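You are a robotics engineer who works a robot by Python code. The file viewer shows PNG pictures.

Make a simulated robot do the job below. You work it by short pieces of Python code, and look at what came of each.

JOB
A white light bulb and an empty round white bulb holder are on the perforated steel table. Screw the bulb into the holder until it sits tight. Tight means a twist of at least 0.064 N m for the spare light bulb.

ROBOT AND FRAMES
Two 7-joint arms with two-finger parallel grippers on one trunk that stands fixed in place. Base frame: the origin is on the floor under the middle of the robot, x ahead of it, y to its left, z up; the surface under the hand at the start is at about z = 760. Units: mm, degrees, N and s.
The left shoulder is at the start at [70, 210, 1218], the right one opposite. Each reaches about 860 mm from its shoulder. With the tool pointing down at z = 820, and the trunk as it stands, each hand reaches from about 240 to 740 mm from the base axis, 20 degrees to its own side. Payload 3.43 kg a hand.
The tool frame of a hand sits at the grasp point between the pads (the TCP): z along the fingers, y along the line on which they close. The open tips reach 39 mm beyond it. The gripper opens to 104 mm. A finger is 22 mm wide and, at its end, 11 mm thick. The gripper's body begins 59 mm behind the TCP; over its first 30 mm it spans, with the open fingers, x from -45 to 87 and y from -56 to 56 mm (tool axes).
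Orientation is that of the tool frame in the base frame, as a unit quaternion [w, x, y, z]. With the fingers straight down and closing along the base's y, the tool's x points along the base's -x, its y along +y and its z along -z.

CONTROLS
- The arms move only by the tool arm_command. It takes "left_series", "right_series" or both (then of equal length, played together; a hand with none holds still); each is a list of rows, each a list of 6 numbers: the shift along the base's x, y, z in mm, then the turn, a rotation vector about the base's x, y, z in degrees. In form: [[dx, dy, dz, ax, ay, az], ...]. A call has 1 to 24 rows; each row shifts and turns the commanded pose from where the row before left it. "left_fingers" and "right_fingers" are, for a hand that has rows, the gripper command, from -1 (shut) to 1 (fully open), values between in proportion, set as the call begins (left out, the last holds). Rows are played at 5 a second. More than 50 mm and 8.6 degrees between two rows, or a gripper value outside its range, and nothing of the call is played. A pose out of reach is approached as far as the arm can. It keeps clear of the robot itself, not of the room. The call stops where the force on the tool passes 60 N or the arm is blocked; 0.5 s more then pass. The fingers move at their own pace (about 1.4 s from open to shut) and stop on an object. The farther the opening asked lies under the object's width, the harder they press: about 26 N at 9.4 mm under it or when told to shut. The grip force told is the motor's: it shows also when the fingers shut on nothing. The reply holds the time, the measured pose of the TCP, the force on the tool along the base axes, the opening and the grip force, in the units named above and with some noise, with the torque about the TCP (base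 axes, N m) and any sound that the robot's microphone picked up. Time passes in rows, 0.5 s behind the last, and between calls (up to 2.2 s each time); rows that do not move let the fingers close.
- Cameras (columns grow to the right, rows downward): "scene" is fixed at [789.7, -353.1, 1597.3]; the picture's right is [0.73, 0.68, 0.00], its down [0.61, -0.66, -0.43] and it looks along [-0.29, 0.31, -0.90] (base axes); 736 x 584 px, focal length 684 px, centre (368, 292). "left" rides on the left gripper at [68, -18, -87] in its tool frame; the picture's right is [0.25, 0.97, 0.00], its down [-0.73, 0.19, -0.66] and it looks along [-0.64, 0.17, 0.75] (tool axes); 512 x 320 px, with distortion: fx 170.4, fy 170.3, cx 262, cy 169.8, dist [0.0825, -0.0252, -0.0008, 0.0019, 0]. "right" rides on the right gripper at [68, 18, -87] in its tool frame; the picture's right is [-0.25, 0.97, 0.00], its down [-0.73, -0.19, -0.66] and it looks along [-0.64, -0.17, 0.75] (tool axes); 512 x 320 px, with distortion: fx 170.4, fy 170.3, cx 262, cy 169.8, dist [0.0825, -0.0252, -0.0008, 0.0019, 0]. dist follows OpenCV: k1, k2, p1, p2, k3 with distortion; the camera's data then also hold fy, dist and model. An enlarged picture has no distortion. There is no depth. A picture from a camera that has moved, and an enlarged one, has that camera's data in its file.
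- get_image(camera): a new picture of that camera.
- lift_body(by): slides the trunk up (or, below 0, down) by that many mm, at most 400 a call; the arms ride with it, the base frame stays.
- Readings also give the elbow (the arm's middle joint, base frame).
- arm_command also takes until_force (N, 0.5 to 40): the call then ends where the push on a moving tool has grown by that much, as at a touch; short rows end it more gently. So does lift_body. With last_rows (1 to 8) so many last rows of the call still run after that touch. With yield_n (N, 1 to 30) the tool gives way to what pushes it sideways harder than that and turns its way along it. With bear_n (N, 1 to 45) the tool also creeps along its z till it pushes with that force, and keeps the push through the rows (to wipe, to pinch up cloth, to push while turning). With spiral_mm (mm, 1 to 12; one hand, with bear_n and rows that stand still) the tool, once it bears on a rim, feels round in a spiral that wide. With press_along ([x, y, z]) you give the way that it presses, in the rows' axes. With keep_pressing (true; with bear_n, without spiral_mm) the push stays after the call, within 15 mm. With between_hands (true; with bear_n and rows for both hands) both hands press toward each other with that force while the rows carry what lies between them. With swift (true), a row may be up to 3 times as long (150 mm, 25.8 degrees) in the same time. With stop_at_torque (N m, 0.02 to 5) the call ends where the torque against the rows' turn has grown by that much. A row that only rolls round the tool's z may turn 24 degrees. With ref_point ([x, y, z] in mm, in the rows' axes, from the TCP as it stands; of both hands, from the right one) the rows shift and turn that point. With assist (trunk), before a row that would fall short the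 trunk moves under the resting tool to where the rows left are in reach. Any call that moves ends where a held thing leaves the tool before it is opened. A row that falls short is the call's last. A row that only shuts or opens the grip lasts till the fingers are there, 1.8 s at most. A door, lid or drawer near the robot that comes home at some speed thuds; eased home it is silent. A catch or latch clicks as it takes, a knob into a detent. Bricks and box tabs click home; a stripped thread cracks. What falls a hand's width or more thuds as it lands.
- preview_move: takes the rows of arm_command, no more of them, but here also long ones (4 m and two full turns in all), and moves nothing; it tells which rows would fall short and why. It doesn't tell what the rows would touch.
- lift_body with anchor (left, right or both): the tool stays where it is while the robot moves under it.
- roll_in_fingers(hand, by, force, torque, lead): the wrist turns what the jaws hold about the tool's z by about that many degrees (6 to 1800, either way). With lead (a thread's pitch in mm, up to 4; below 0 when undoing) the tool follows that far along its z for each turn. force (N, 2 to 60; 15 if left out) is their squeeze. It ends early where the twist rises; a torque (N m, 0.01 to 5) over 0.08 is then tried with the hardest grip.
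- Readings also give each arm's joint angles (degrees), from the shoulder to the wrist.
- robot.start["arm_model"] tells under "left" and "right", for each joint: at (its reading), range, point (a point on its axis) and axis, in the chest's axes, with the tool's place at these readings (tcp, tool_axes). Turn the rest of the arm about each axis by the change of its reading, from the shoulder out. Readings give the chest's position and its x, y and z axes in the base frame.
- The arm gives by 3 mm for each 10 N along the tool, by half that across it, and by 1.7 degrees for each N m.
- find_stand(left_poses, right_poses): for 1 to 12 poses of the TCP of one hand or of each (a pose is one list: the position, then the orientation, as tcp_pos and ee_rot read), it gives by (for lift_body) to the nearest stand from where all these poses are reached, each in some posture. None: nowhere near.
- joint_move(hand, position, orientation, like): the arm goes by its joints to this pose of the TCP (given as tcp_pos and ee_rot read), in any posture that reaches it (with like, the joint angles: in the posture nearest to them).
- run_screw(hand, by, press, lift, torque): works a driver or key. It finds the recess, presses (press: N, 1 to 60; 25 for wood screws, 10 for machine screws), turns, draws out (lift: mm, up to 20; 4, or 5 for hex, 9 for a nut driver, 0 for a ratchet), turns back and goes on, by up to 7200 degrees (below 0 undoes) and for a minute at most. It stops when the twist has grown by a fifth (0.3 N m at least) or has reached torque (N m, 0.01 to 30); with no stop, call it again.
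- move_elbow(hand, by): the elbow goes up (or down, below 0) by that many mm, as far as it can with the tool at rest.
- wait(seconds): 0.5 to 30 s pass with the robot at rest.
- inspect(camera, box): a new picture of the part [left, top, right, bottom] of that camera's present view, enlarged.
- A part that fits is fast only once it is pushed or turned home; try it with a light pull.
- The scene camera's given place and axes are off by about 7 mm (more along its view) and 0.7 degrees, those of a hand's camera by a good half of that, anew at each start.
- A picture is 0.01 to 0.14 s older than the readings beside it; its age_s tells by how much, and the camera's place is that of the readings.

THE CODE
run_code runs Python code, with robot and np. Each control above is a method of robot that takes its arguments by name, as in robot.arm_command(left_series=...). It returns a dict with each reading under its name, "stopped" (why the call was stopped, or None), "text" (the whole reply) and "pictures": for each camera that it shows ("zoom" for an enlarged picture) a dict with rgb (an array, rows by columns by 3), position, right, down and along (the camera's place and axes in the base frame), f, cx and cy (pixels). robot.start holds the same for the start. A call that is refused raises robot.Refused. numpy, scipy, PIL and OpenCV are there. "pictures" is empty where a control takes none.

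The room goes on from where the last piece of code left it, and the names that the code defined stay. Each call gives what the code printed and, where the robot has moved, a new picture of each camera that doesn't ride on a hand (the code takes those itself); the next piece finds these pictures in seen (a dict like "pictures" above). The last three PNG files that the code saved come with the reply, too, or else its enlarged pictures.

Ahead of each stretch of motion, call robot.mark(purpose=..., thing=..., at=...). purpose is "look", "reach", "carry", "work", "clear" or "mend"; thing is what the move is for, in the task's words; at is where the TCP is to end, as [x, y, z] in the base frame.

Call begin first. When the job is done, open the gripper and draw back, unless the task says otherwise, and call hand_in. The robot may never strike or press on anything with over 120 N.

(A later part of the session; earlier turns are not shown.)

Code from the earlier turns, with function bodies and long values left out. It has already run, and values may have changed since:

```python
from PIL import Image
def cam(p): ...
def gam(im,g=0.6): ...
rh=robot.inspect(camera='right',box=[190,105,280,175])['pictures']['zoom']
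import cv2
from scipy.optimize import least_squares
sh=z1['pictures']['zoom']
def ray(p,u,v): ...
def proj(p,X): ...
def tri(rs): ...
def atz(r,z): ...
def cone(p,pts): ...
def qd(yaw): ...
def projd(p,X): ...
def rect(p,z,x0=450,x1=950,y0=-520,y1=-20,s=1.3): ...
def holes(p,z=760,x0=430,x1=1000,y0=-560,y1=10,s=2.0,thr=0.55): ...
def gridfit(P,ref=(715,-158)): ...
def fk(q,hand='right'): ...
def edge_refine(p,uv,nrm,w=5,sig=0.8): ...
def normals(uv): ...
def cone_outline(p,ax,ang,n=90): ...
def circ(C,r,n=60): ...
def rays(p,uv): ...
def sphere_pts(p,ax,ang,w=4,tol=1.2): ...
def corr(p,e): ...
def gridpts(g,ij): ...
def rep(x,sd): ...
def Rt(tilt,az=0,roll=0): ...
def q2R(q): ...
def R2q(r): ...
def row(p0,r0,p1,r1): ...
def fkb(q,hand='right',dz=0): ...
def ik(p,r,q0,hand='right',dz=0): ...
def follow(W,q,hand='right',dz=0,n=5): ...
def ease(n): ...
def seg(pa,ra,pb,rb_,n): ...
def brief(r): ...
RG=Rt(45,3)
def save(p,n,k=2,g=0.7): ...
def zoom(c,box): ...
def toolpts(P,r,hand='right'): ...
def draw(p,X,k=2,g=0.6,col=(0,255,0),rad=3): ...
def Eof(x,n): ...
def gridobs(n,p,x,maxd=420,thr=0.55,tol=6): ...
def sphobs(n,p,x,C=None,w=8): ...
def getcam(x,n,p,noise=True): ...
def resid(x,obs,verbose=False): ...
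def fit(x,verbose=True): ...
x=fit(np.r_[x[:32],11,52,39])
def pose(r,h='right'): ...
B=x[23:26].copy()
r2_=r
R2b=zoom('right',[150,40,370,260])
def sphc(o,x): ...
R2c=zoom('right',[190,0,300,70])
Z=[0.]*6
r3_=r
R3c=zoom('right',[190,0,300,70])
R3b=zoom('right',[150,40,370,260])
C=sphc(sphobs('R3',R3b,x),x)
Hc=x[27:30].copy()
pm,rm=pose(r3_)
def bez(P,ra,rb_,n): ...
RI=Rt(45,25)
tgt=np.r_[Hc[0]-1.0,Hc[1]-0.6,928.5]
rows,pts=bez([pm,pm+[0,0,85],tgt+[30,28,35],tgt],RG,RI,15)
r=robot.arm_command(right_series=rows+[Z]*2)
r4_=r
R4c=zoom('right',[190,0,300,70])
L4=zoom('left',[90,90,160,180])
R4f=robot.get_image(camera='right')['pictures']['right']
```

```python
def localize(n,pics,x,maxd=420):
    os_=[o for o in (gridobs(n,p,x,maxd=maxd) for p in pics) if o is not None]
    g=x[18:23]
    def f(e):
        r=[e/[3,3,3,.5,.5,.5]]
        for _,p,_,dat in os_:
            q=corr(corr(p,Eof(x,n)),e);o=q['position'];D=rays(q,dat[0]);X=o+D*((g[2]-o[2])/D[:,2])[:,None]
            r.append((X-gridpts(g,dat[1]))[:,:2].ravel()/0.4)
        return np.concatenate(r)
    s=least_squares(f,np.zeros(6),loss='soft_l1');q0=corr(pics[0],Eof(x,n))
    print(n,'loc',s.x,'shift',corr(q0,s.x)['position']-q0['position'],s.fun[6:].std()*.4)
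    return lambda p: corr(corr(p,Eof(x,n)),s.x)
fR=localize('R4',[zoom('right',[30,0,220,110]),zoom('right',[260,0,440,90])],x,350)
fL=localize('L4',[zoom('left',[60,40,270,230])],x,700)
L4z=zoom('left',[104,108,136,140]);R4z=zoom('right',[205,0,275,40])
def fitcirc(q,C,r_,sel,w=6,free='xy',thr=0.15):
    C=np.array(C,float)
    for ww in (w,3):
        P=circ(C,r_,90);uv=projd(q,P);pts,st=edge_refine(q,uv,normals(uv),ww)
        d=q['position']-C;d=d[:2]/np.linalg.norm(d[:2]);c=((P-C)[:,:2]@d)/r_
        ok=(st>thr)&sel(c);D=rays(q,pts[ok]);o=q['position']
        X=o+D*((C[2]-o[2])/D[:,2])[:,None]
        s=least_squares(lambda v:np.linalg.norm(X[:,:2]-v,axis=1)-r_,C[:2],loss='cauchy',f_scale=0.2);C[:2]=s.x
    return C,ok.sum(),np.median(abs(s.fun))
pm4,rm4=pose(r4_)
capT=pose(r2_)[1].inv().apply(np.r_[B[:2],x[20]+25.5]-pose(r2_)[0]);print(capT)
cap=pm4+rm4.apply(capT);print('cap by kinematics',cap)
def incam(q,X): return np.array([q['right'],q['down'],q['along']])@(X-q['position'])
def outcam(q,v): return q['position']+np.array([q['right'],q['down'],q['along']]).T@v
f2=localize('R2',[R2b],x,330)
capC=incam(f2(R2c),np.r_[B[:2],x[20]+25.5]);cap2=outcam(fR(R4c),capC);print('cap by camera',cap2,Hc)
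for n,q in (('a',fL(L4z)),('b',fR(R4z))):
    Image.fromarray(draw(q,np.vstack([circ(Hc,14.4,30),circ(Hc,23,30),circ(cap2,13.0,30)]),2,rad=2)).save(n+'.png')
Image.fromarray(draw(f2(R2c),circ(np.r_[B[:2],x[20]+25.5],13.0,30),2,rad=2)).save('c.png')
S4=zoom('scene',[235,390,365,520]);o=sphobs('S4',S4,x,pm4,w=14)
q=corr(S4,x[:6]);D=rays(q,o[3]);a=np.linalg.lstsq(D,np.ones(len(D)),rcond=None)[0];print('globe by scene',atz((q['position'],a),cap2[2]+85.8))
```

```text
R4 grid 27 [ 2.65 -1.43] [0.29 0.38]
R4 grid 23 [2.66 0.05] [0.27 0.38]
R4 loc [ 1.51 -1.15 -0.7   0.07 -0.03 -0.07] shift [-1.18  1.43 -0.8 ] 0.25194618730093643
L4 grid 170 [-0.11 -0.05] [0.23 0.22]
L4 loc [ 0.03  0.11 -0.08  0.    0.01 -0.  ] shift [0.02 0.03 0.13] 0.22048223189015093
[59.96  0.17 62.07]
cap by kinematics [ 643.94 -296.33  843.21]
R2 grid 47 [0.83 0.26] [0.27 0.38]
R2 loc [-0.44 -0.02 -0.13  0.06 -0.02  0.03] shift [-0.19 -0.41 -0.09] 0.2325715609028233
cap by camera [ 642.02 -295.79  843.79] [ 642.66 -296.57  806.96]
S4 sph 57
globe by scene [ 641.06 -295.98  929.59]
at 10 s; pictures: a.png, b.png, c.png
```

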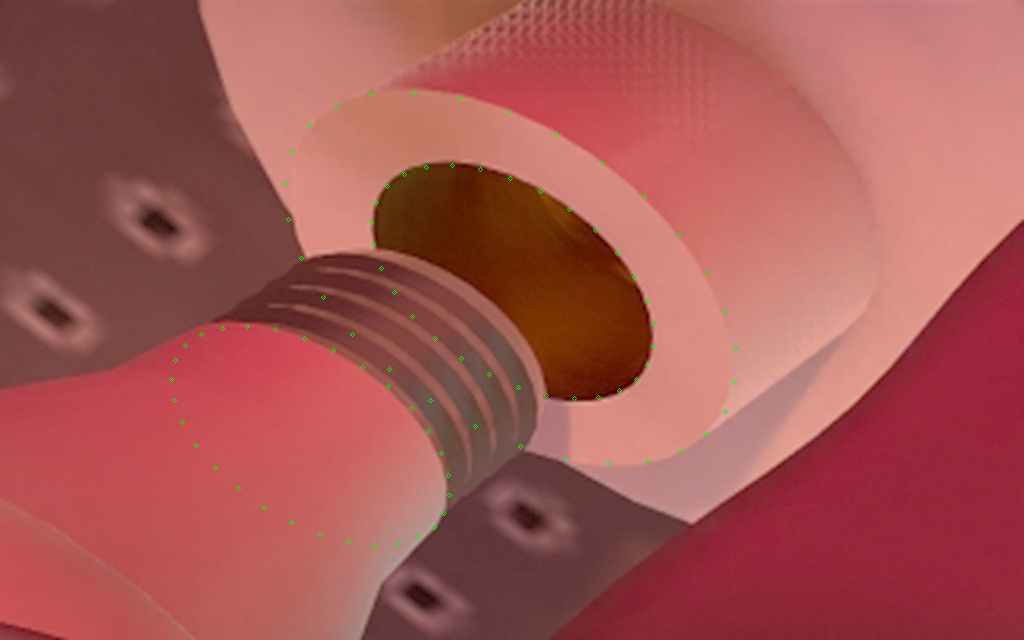

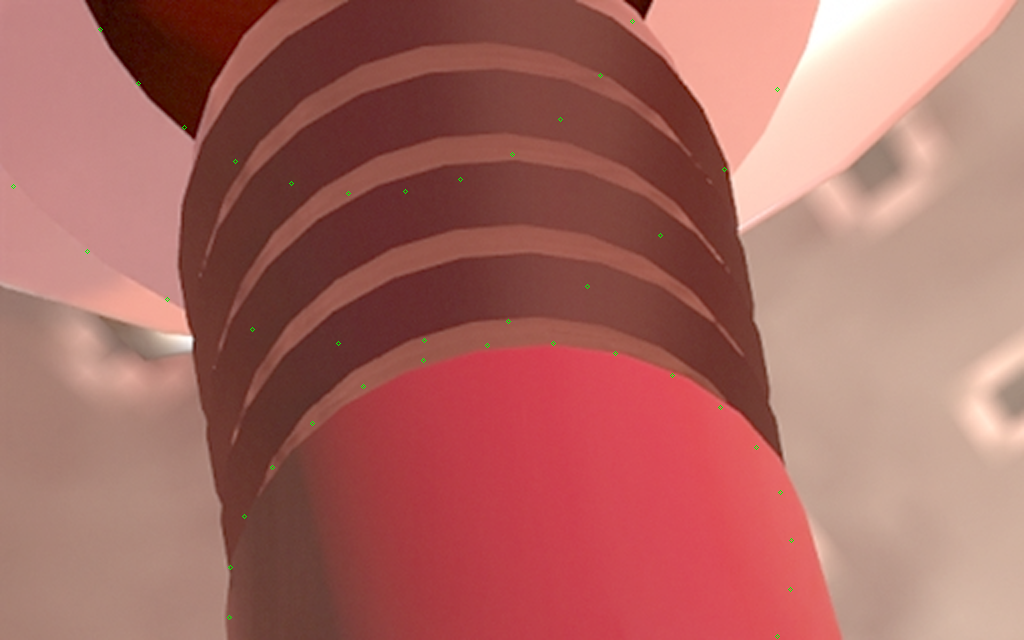

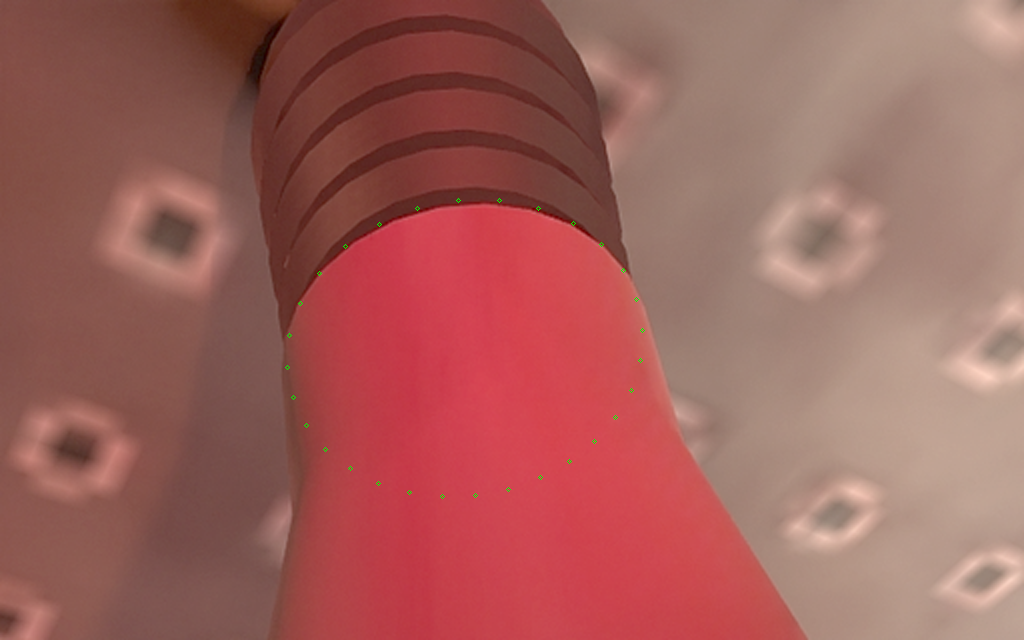

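```python
rows=[[1.5,-0.7,-4,0,0.55,0],[0,0,-4,0,0,0],[0,0,-3,0,0,0]]+[[0,0,-2,0,0,0]]*14
r=robot.arm_command(right_series=rows,until_force=3);brief(r);r5_=r
L5z=zoom('left',[104,108,136,140]);R5z=zoom('right',[190,0,300,70])
save(L5z,'a');save(R5z,'b')
```

```text
time_s: 13.9
right_tcp_pos: [642.7, -298.9, 897.9]
right_ee_rot: [0.369, -0.197, 0.905, 0.082]
right_contact_force: [0.0, -1.1, -1.2]
right_torque: [-0.07, -0.01, -0.02]
right_gripper_width: 89.2
right_grip_force: 15.1
right_joint angles: [92.2, 53.9, -122.0, 92.3, -16.1, -9.2, 99.7]
right_elbow: [301.5, -481.6, 1212.2]
right joints allow a turn about the tool's z of: [80.0, -280.0]
chest position: [4.8, -1.7, 1217.9]
stopped in row 16 (right hand): the force on the tool changed by as much as was asked; the commanded pose now lies on the row's line, as far along as the tool got
at 14 s; pictures: scene, a.png, b.png
```

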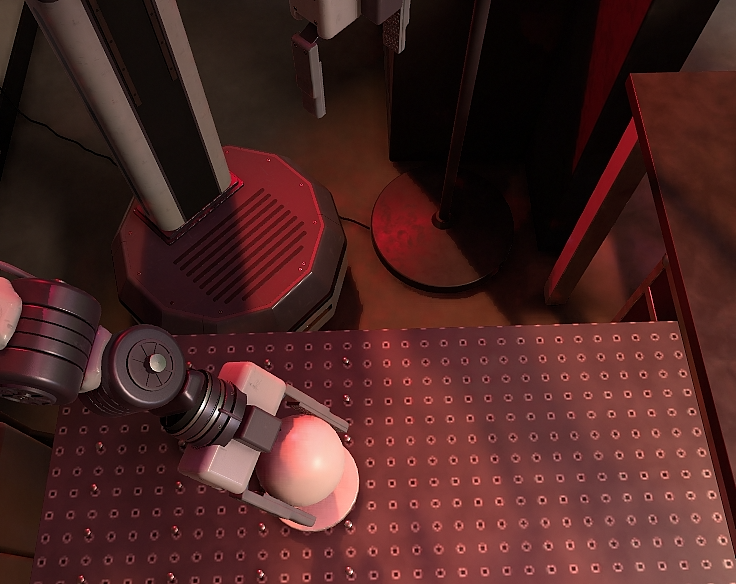

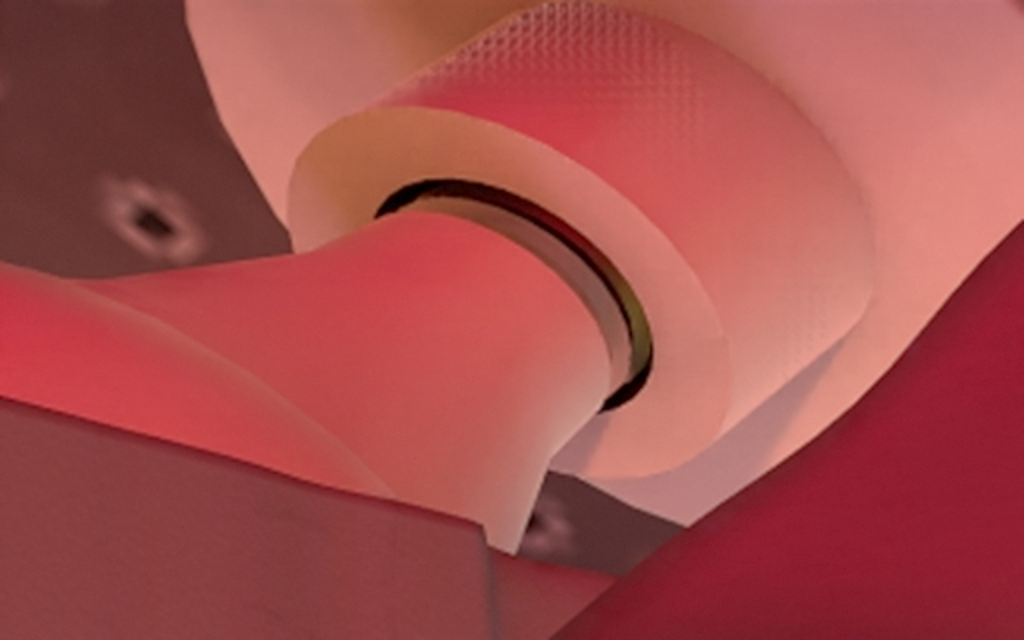

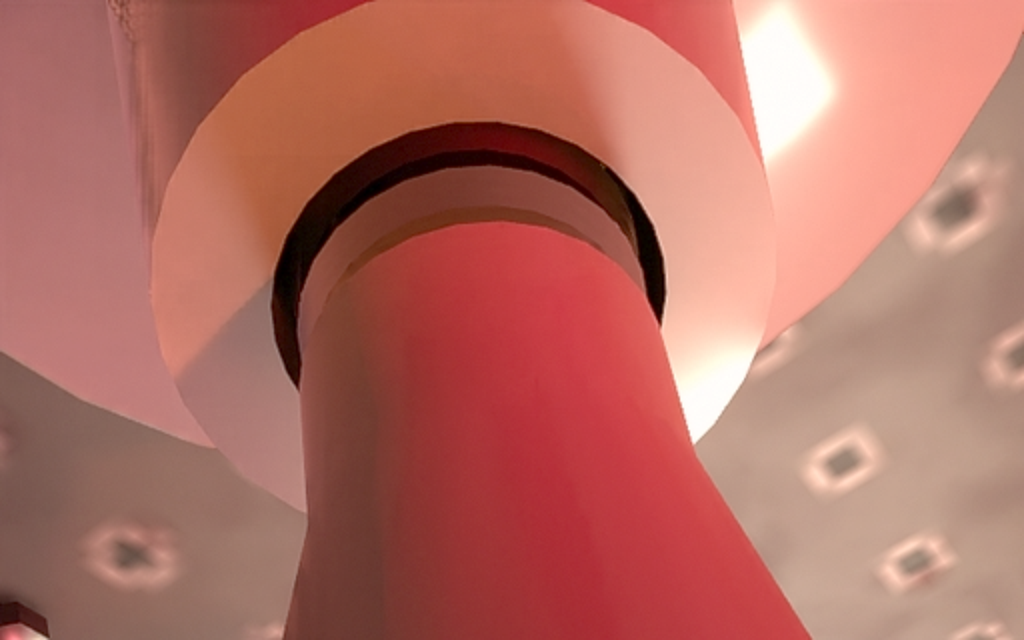

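```python
S5=zoom('scene',[250,420,380,545])
Image.fromarray(np.hstack([sh['rgb'],S5['rgb']])).save('c.png')
fR=localize('R5',[zoom('right',[30,0,220,110]),zoom('right',[260,0,440,90])],x,350)
fL=localize('L5',[zoom('left',[60,40,270,230])],x,700)
for q in (fL(L5z),fR(R5z)):
    print(fitcirc(q,Hc+[1,0,0],23,lambda c:c>-0.2,w=10),fitcirc(q,Hc+[1,0,0],14.4,lambda c:c>0,w=6))
cap2=outcam(fR(R5z),capC);print(cap2)
for n,q in (('a',fL(L5z)),('b',fR(R5z))):
    Image.fromarray(draw(q,np.vstack([circ(Hc,14.4,30),circ(Hc,23,30),circ(cap2,13.0,30)]),2,rad=2)).save(n+'.png')
S5b=zoom('scene',[235,390,365,520]);o=sphobs('S5',S5b,x,pose(r5_)[0],w=14)
q=corr(S5b,x[:6]);D=rays(q,o[3]);a=np.linalg.lstsq(D,np.ones(len(D)),rcond=None)[0];print('globe by scene',atz((q['position'],a),cap2[2]+85.8))
for p in (sh,S5): print(fitcirc(corr(p,x[:6]),np.r_[Hc[:2],762],55.3,lambda c:c>0.1,w=10))
```

```text
R5 grid 35 [ 2.42 -0.93] [0.36 0.28]
R5 grid 30 [2.33 0.31] [0.37 0.42]
R5 loc [ 1.38 -0.55 -0.82  0.12 -0.1  -0.06] shift [-1.2   1.19 -0.21] 0.2060527623945478
L5 grid 163 [-0.11 -0.06] [0.23 0.22]
L5 loc [-0.01  0.34 -0.01  0.02  0.01  0.01] shift [0.24 0.05 0.23] 0.2218277253319253
(array([ 644.45, -296.81,  806.96]), np.int64(47), np.float64(0.09954970151866505)) (array([ 644.33, -296.61,  806.96]), np.int64(45), np.float64(0.06444586606587777))
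(array([ 644.39, -295.8 ,  806.96]), np.int64(38), np.float64(0.059343037253846376)) (array([ 644.25, -295.88,  806.96]), np.int64(45), np.float64(0.0438778421211623))
[ 642.72 -297.21  812.75]
S5 sph 55
globe by scene [ 643.02 -297.42  898.55]
(array([ 643.15, -295.  ,  762.  ]), np.int64(37), np.float64(0.13469743360471398))
(array([ 643.42, -295.02,  762.  ]), np.int64(38), np.float64(0.11523677369172347))
at 14 s; pictures: c.png, a.png, b.png
```

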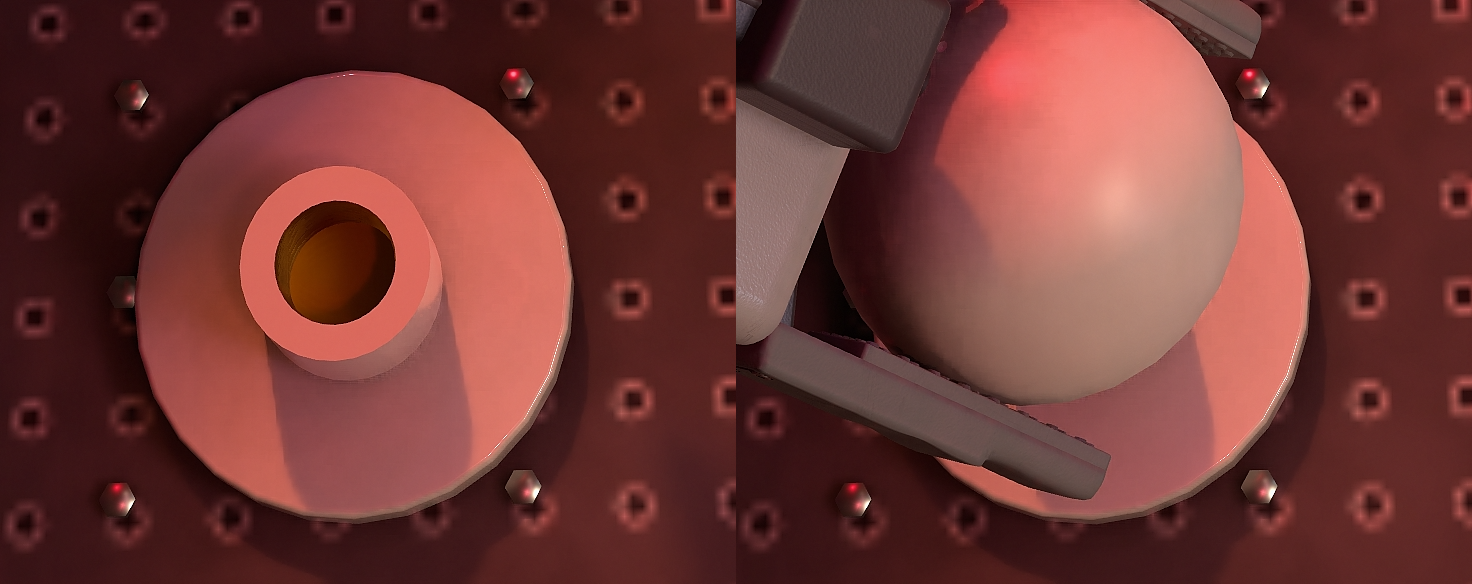

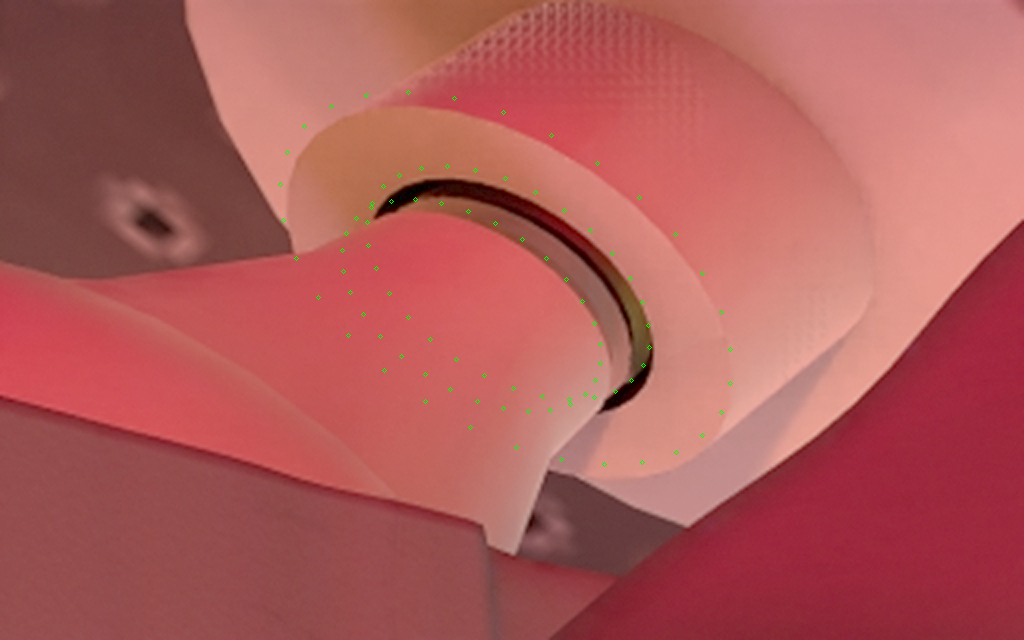

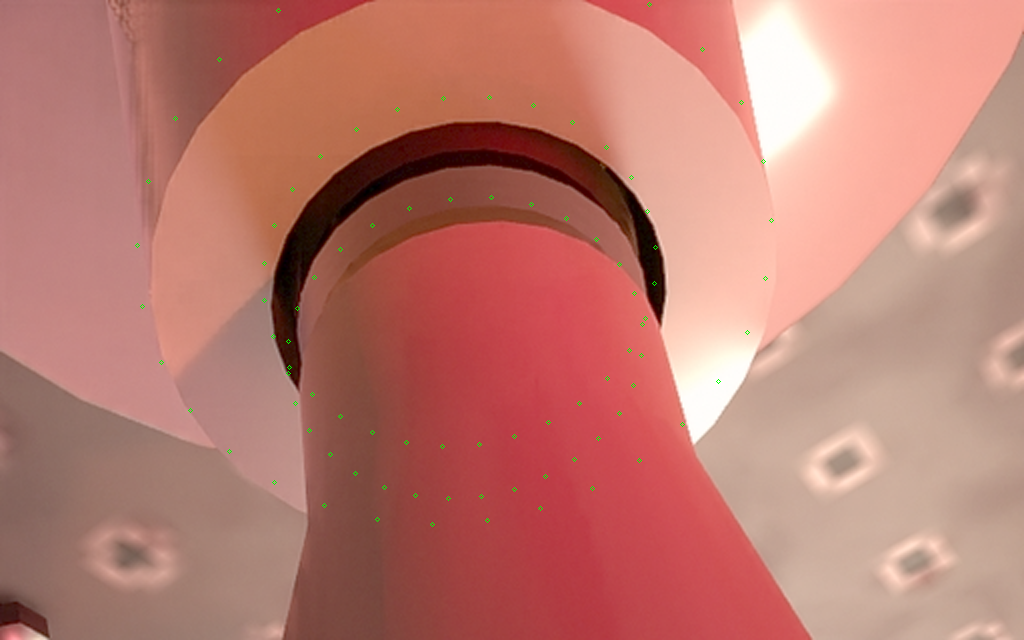

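```python
pm,rm=pose(r5_)
Rup=Rt(0,70)
rows=[[0,0,-1.0,0,0,0],Z]+seg(np.zeros(3),rm,np.array([-0.3,2.1,0]),Rup,10)
rows+=[[0,0,0,0,0,float(a)] for a in (12,20,23,23,23,23,23,23,20,12)]
print(len(rows),np.round(np.linalg.norm(np.array(rows)[:,3:],axis=1),1))
print(robot.preview_move(right_series=rows)['text'])
follow([(pm,rm),(pm,Rup),(pm,Rt(0,170)),(pm,Rt(0,272))],np.array(r5_['right_joint angles']),n=12)
```

```text
22 [ 0.   0.   4.   5.5  6.6  7.4  7.8  7.8  7.4  6.6  5.5  4.  12.  20.  23.  23.  23.  23.  23.  23.  20.  12. ]
every row is in reach
   [ 102.   19. -147.   57.  -47.   37.   67.] 0.0 [ 410. -306. 1266.]
   [ 102.   19. -147.   57.  -47.   37.  -33.] 0.0 [ 410. -306. 1266.]
   [ 102.   19. -147.   57.  -47.   37. -135.] 0.0 [ 410. -306. 1266.]
at 14 s; pictures: scene
```

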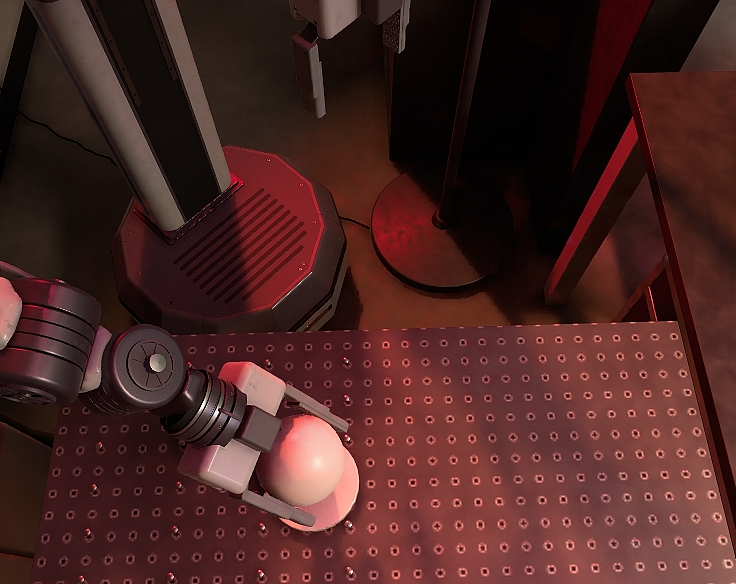

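```python
robot.mark(purpose='reach',thing='light bulb',at=[643.,-297.,897.])
r=robot.arm_command(right_series=rows[:12],right_fingers=1);brief(r);r6_=r
def state(n,r,show=True):
    pm,rm=pose(r)
    print('tool z',rm.apply([0,0,1])*57.3,'yaw',np.degrees(np.arctan2(*(-rm.apply([1,0,0]))[[1,0]])))
    Rb=zoom('right',[150,40,370,260]);o=sphobs('R'+n,Rb,x,pm,w=10);C=sphc(o,x);print('globe',C,'rel',C-pm,'tool',rm.inv().apply(C-pm))
    Lz=zoom('left',[104,108,136,140]);fL=localize('L'+n,[zoom('left',[60,40,270,230])],x,700)
    try: print(fitcirc(fL(Lz),Hc+[.5,0,0],23,lambda c:c>-0.2,w=12))
    except Exception as e: print(e)
    if show: save(Lz,'a');save(robot.get_image(camera='right')['pictures']['right'],'b')
    return dict(Rb=Rb,Lz=Lz,fL=fL,C=C)
s6=state('6',r)
save(zoom('left',[60,90,160,220]),'c')
```

```text
time_s: 17.5
right_tcp_pos: [642.9, -295.3, 896.0]
right_ee_rot: [0.002, -0.573, 0.819, 0.002]
right_contact_force: [-0.6, -0.8, 0.0]
right_torque: [0.01, -0.01, 0.0]
right_gripper_width: 104.2
right_grip_force: 0.0
right_joint angles: [95.2, 21.2, -125.3, 47.7, -66.8, 25.7, 50.4]
right_elbow: [412.6, -314.6, 1233.6]
right joints allow a turn about the tool's z of: [140.0, -230.0]
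chest position: [5.9, -0.1, 1220.0]
tool z [  0.06   0.32 -57.3 ] yaw 69.95570720846301
R6 sph 65
globe [ 641.6  -299.05  898.24] rel [-1.3  -3.75  2.24] tool [ 3.95 -0.06 -2.26]
L6 grid 167 [-0.07 -0.13] [0.22 0.21]
L6 loc [ 0.1   0.02  0.04 -0.    0.   -0.01] shift [ 0.01  0.1  -0.02] 0.21845939893312105
(array([ 643.49, -296.89,  806.96]), np.int64(34), np.float64(0.113061725925796))
at 17 s; pictures: scene, a.png, b.png, c.png
```

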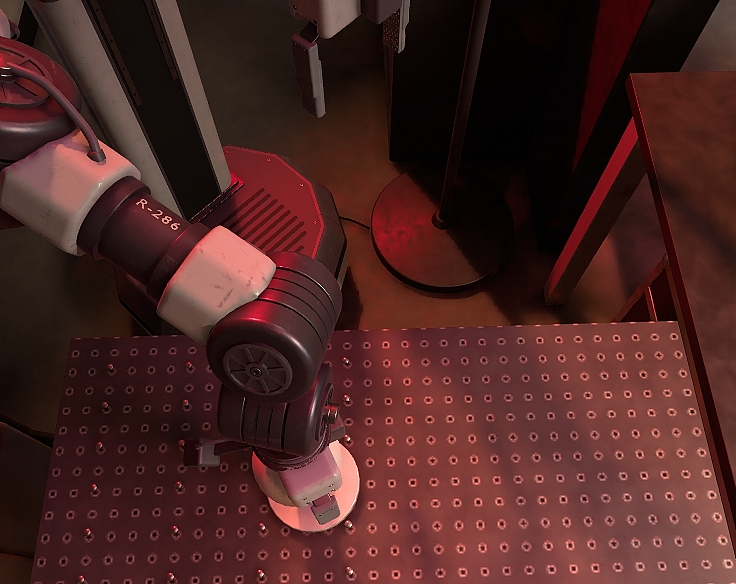

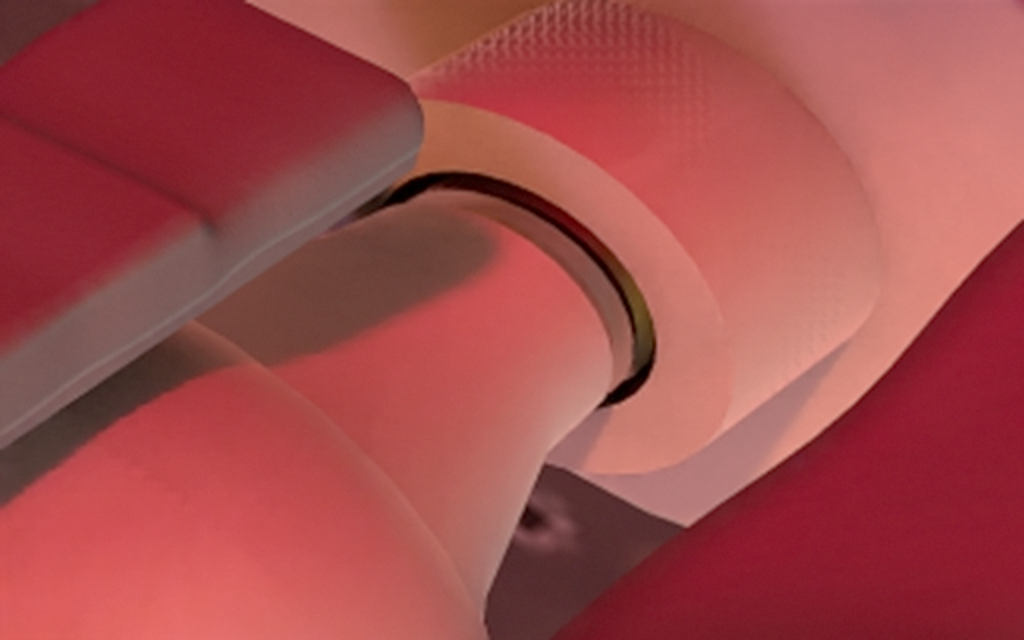

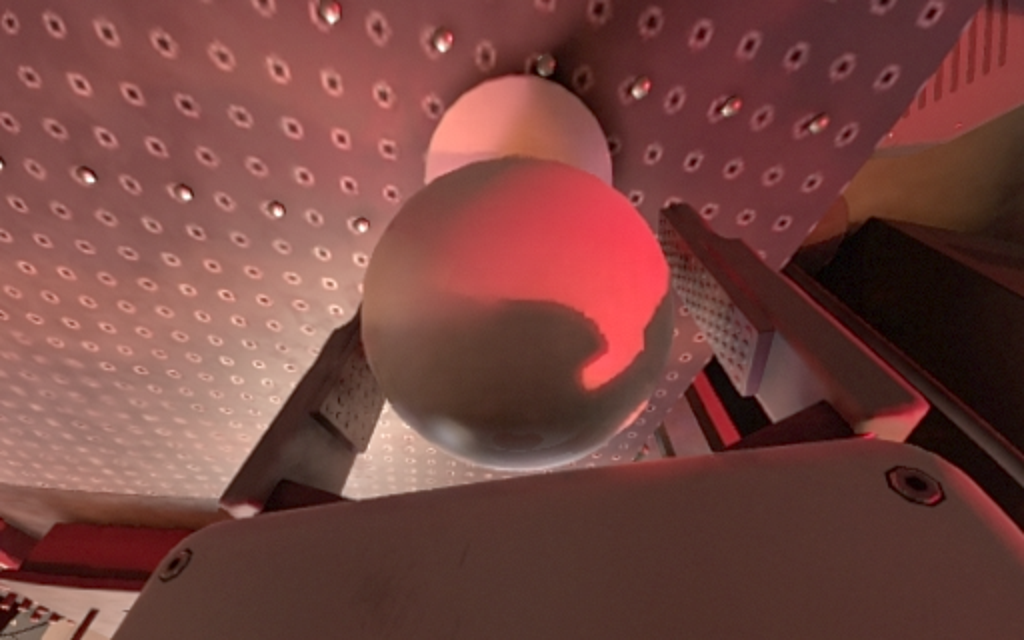

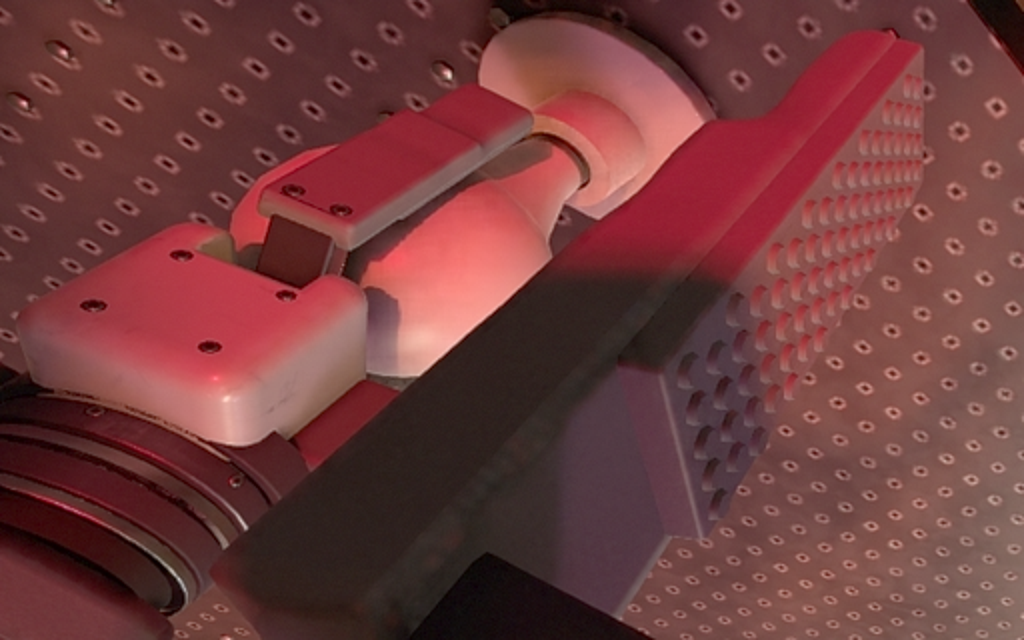

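```python
def sphdir(n,Rb,C):
    o=sphobs(n,Rb,x,C,w=6);q=corr(o[1],Eof(x,o[0]));D=rays(q,o[3]);a=np.linalg.lstsq(D,np.ones(len(D)),rcond=None)[0];return q['position'],a/np.linalg.norm(a)
f6=localize('R6',[zoom('right',[30,0,220,180]),zoom('right',[260,0,440,130])],x,380)
d6=sphdir('R6',s6['Rb'],s6['C']);print(atz(d6,897.3)-pose(r6_)[0])
R6h=zoom('right',[200,25,320,105])
ang=np.array((12,20,23,23,23,23,23,23,20,12.))
sh_=np.zeros((10,3));sh_[:3]=np.array([-0.5,-2.4,0])/3
r=robot.arm_command(right_series=[[float(v) for v in np.r_[s,0,0,a]] for s,a in zip(sh_,ang)]);brief(r);r7_=r
s7=state('7',r)
f7=localize('R7',[zoom('right',[30,0,220,180]),zoom('right',[260,0,440,130])],x,380)
d7=sphdir('R7',s7['Rb'],s7['C']);print(atz(d7,897.3)-pose(r7_)[0]);print(tri([d6,d7]))
R7h=zoom('right',[200,25,320,105])
S7=zoom('scene',[250,420,380,545]);save(S7,'c',1)
```

```text
R6 grid 55 [0.9  0.84] [0.23 0.27]
R6 grid 18 [0.12 0.8 ] [0.27 0.28]
R6 loc [ 0.36 -0.83  0.03  0.04 -0.1   0.02] shift [-0.64 -0.29 -0.57] 0.22788329154605658
R6 sph 65
[-0.88 -3.16  1.3 ]
time_s: 19.9
right_tcp_pos: [643.5, -298.7, 898.0]
right_ee_rot: [0.001, 0.692, 0.722, -0.001]
right_contact_force: [-0.5, 0.0, 0.1]
right_torque: [-0.01, -0.02, 0.0]
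right_gripper_width: 104.2
right_grip_force: 0.1
right_joint angles: [98.2, 20.6, -133.6, 51.6, -60.4, 30.1, -146.3]
right_elbow: [410.7, -313.8, 1245.7]
right joints allow a turn about the tool's z of: [340.0, -30.0]
chest position: [6.2, -1.9, 1218.2]
tool z [  0.    -0.16 -57.3 ] yaw -87.56913863956349
R7 sph 71
globe [ 640.44 -300.53  897.78] rel [-3.06 -1.83 -0.22] tool [-1.7  -3.13  0.23]
L7 grid 165 [-0.09 -0.04] [0.23 0.22]
L7 loc [ 0.08  0.04 -0.13 -0.    0.   -0.  ] shift [-0.07  0.07  0.13] 0.21951731753624007
(array([ 643.58, -296.85,  806.96]), np.int64(41), np.float64(0.14962647146975527))
R7 grid 33 [-1.62 -1.85] [0.26 0.29]
R7 grid 25 [-1.22 -1.07] [0.25 0.25]
R7 loc [ 0.5  -1.04 -0.82  0.09  0.01  0.18] shift [ 0.77  1.19 -0.07] 0.22392826892139142
R7 sph 72
[-3.14 -2.21 -0.7 ]
(array([ 640.92, -299.54,  899.12]), [array([ 0.2, -0.1,  0. ]), array([-0.2,  0.1, -0. ])])
at 20 s; pictures: scene, a.png, b.png, c.png
```

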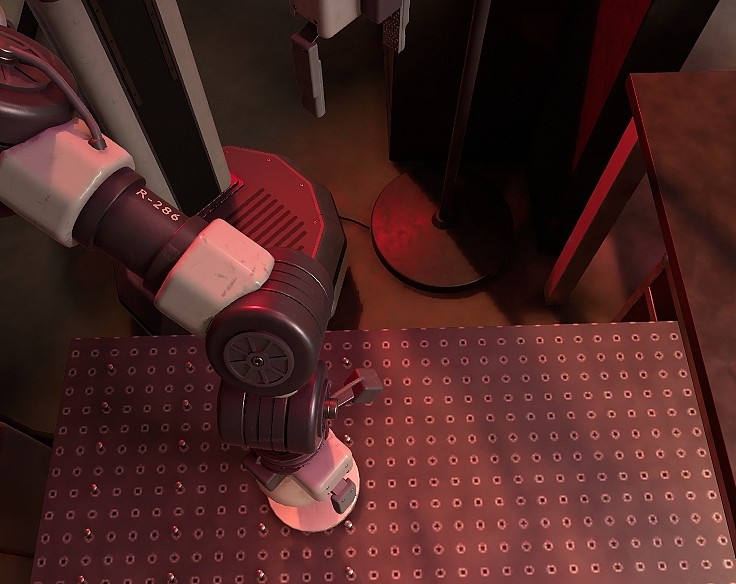

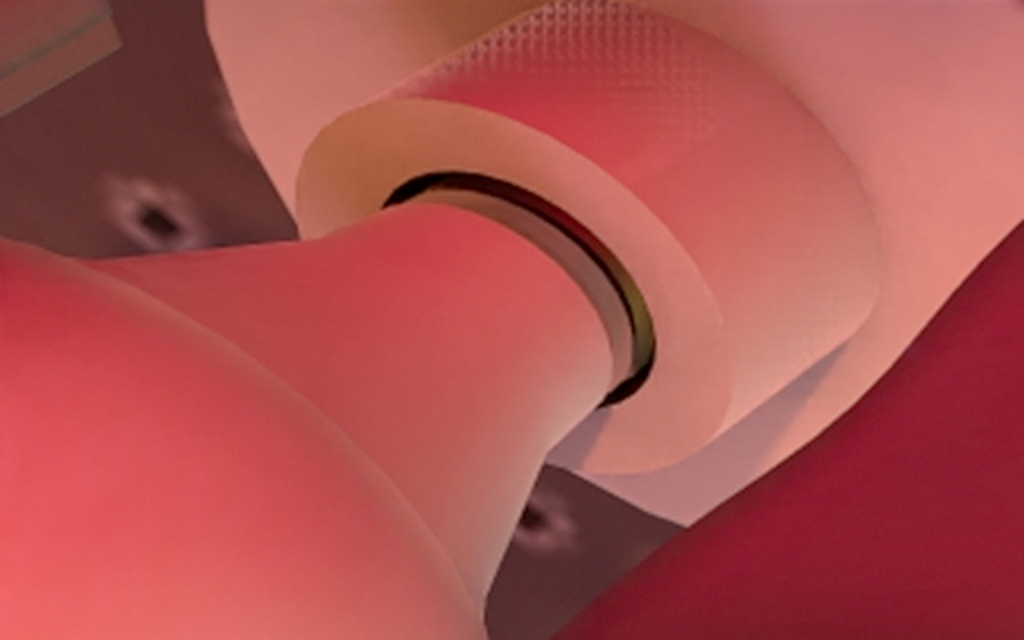

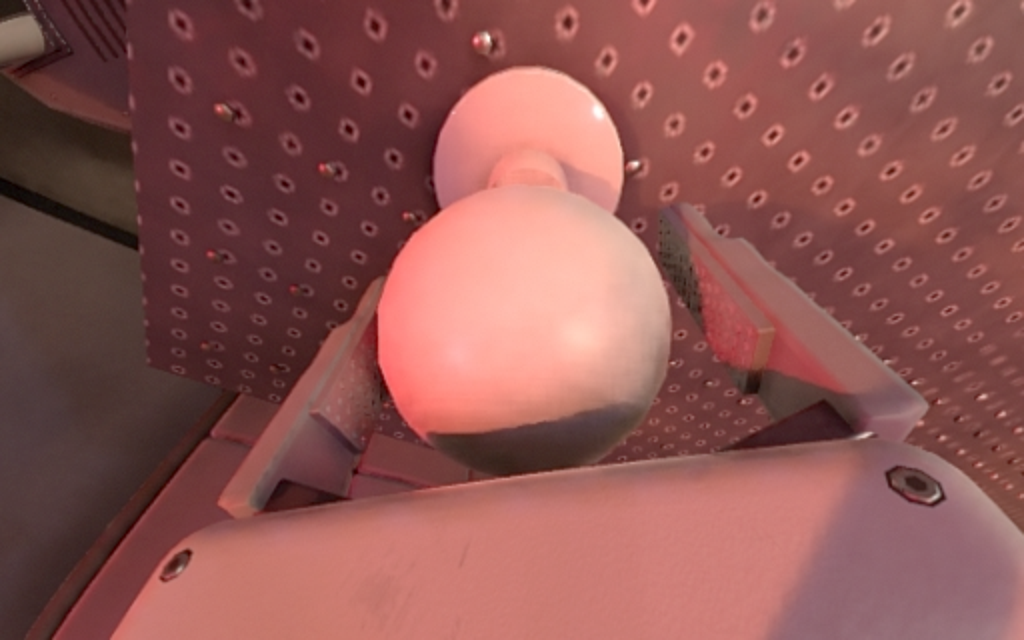

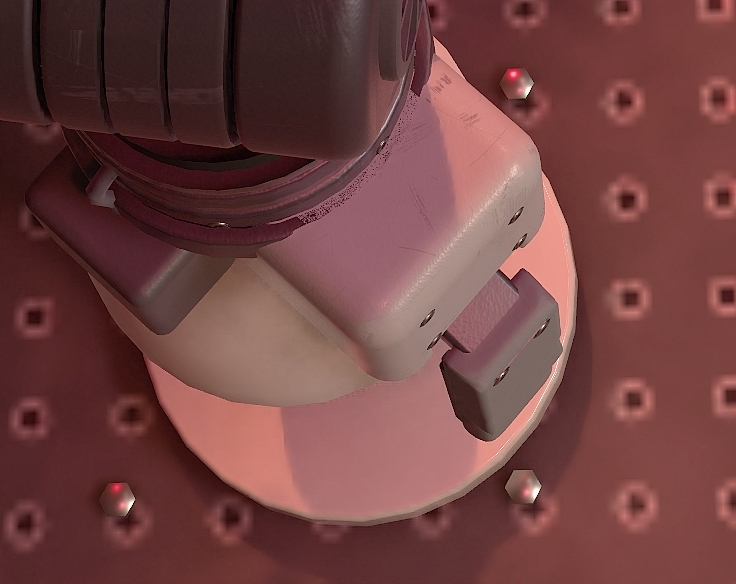

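```python
def topview(q,z,C,half=68,s=5.0):
    im=gam(rect(q,z,C[0]-half,C[0]+half,C[1]-half,C[1]+half,s)).copy()
    c=int(half*s)
    for rr in (55.3,23):
        for a in np.arange(0,360,6):
            cv2.circle(im,(int(round(c+rr*s*np.cos(np.radians(a)))),int(round(c+rr*s*np.sin(np.radians(a))))),1,(0,255,0),-1)
    return im
q0=[getcam(x,'S0',sh),getcam(x,'R0',rh),getcam(x,'L0',L4)]
Image.fromarray(np.hstack([topview(q,768,Hc) for q in q0])).save('a.png')
H7=np.array([643.55,-296.87,806.96])
R7w=zoom('right',[205,20,325,125])
Image.fromarray(np.hstack([topview(q,768,H7) for q in (corr(S7,x[:6]),f6(R6h),f7(R7w))])).save('b.png')
save(R7w,'c',2.5)
```

```text
at 20 s; pictures: c.png
```

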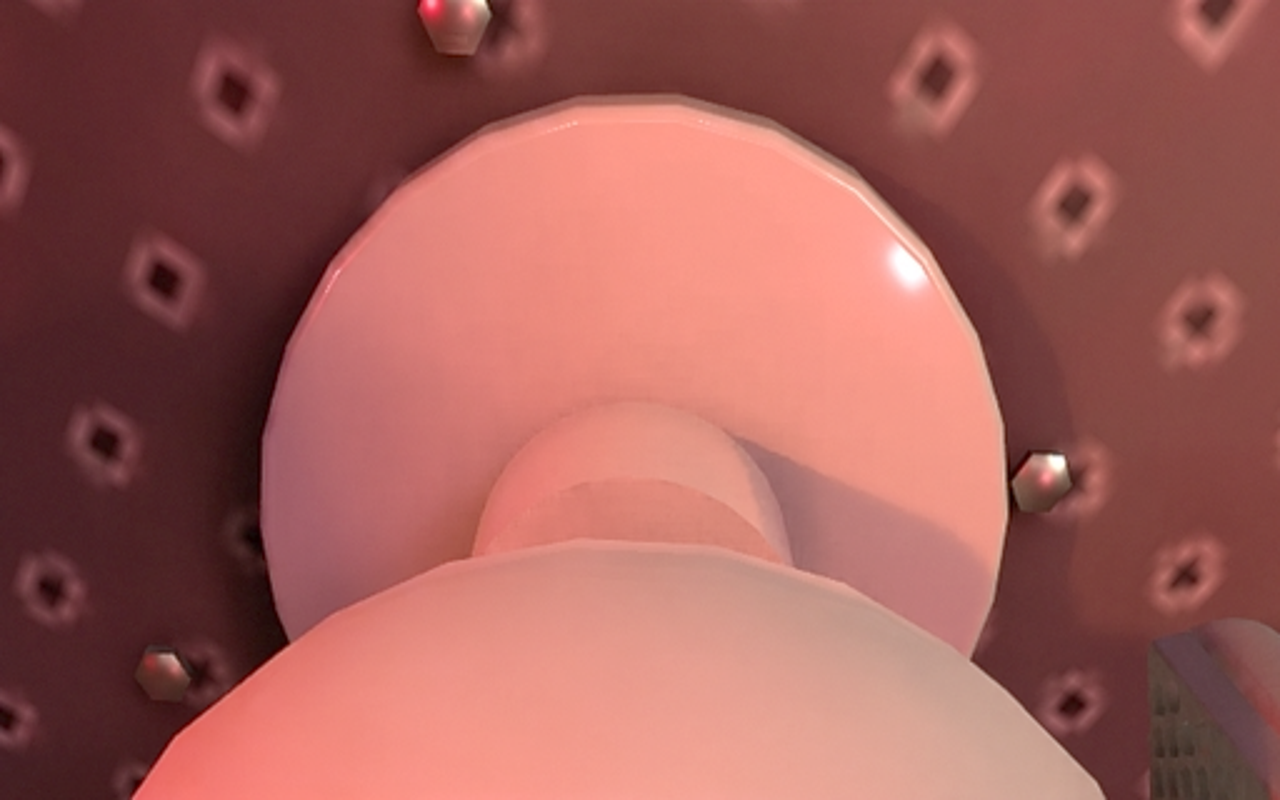

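```python
Image.fromarray(np.hstack([topview(q,768,Hc,s=4.5) for q in q0])).save('tv0.png')
Image.fromarray(np.hstack([topview(q,768,H7,s=4.5) for q in (corr(S7,x[:6]),f6(R6h),f7(R7w))])).save('tv7.png')
```

```text
at 20 s; pictures: tv0.png, tv7.png
```

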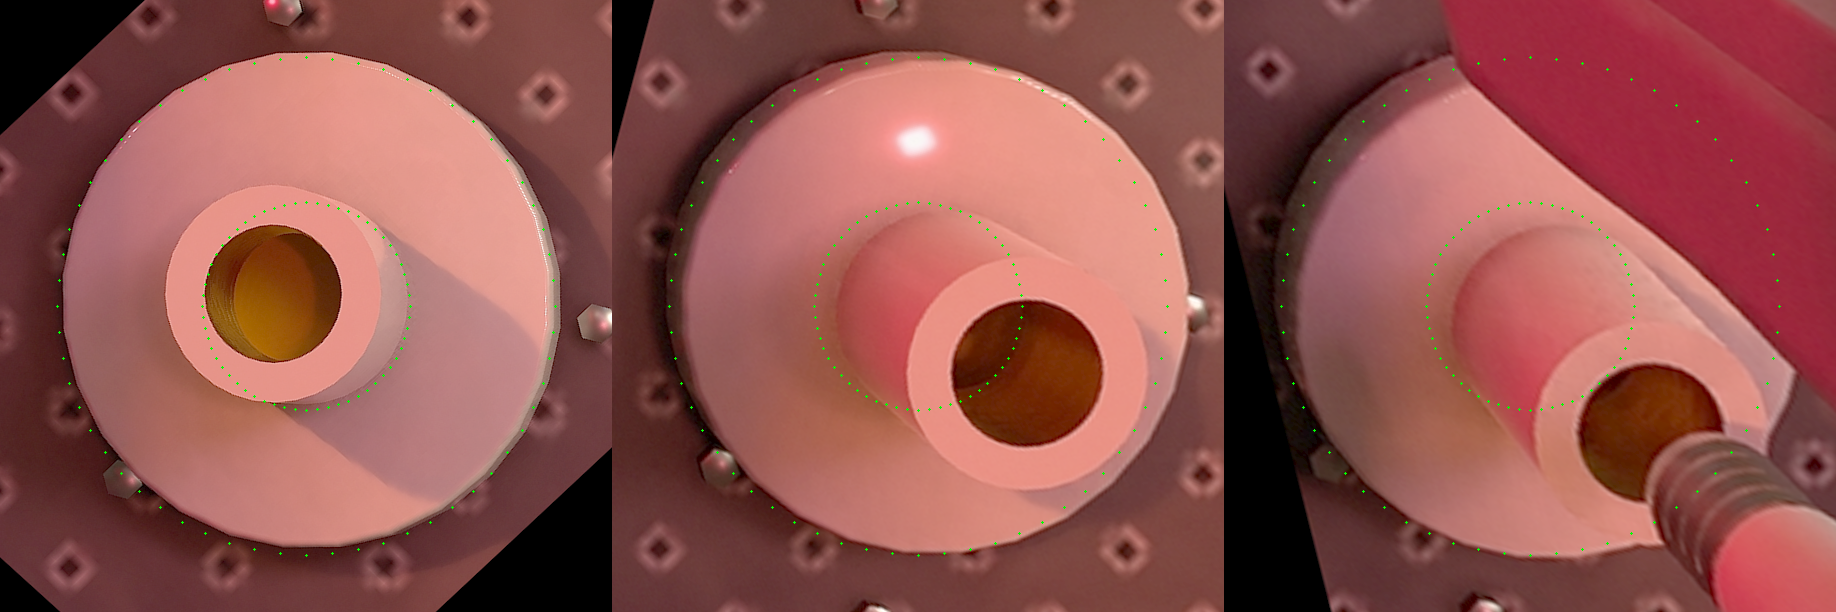

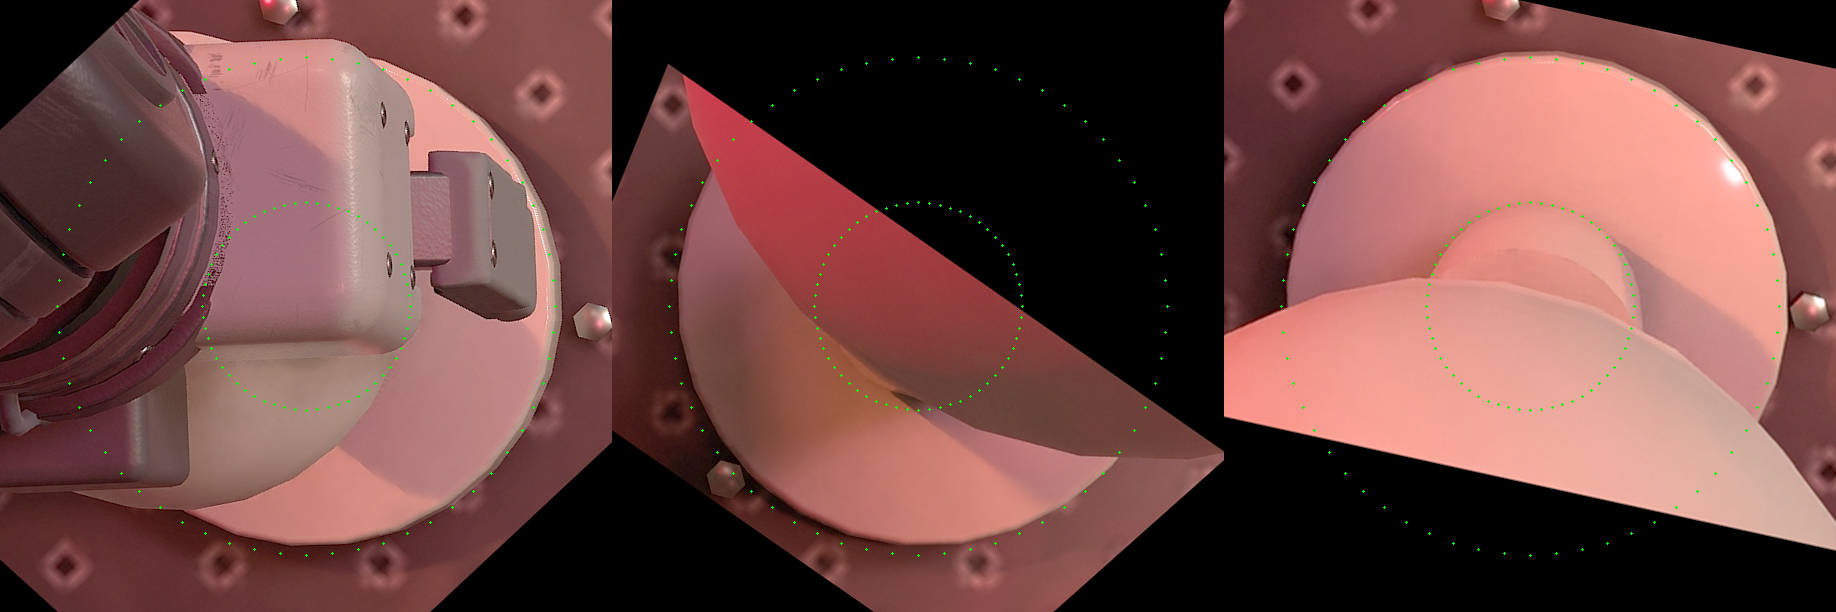

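```python
def sphdir2(n,f,Rb,C):
    o=sphobs(n,Rb,x,C,w=6);q=f(Rb);D=rays(q,o[3]);a=np.linalg.lstsq(D,np.ones(len(D)),rcond=None)[0];return q['position'],a/np.linalg.norm(a)
g6=sphdir2('R6',f6,s6['Rb'],s6['C']);g7=sphdir2('R7',f7,s7['Rb'],s7['C'])
Gc,e=tri([g6,g7]);print(Gc,e)
for q in (corr(S7,x[:6]),f6(R6h),f7(R7w)): print(fitcirc(q,[644.8,-295.2,764],55.3,lambda c:c>0.15,w=8))
print(fitcirc(f7(R7w),H7,23,lambda c:c>0.6,w=5,thr=0.05))
ax=(Gc-H7)/np.linalg.norm(Gc-H7);print(ax*57.3)
# globe relative to tool, seen in the camera
q=corr(s7['Rb'],x[6:12]);Grel=outcam(q,incam(f7(s7['Rb']),Gc));print(Grel,Grel-pose(r7_)[0])
q=corr(s6['Rb'],x[6:12]);Grel6=outcam(q,incam(f6(s6['Rb']),Gc));print(Grel6,Grel6-pose(r6_)[0])
```

```text
R6 sph 65
R7 sph 72
[ 641.21 -299.36  897.37] [array([-0.,  0., -0.]), array([ 0., -0.,  0.])]
(array([ 644.49, -294.9 ,  764.  ]), np.int64(35), np.float64(0.17759379197116942))
(array([ 645.25, -294.48,  764.  ]), np.int64(36), np.float64(0.14309655402661647))
(array([ 644.9 , -295.69,  764.  ]), np.int64(35), np.float64(0.16830797678290565))
(array([ 643.67, -296.8 ,  806.96]), np.int64(26), np.float64(0.057129496672612134))
[-1.48 -1.58 57.26]
[ 640.39 -300.68  897.56] [-3.11 -1.98 -0.44]
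[ 641.73 -298.9   897.99] [-1.17 -3.6   1.99]
at 20 s; pictures: none, as the robot has not moved
```

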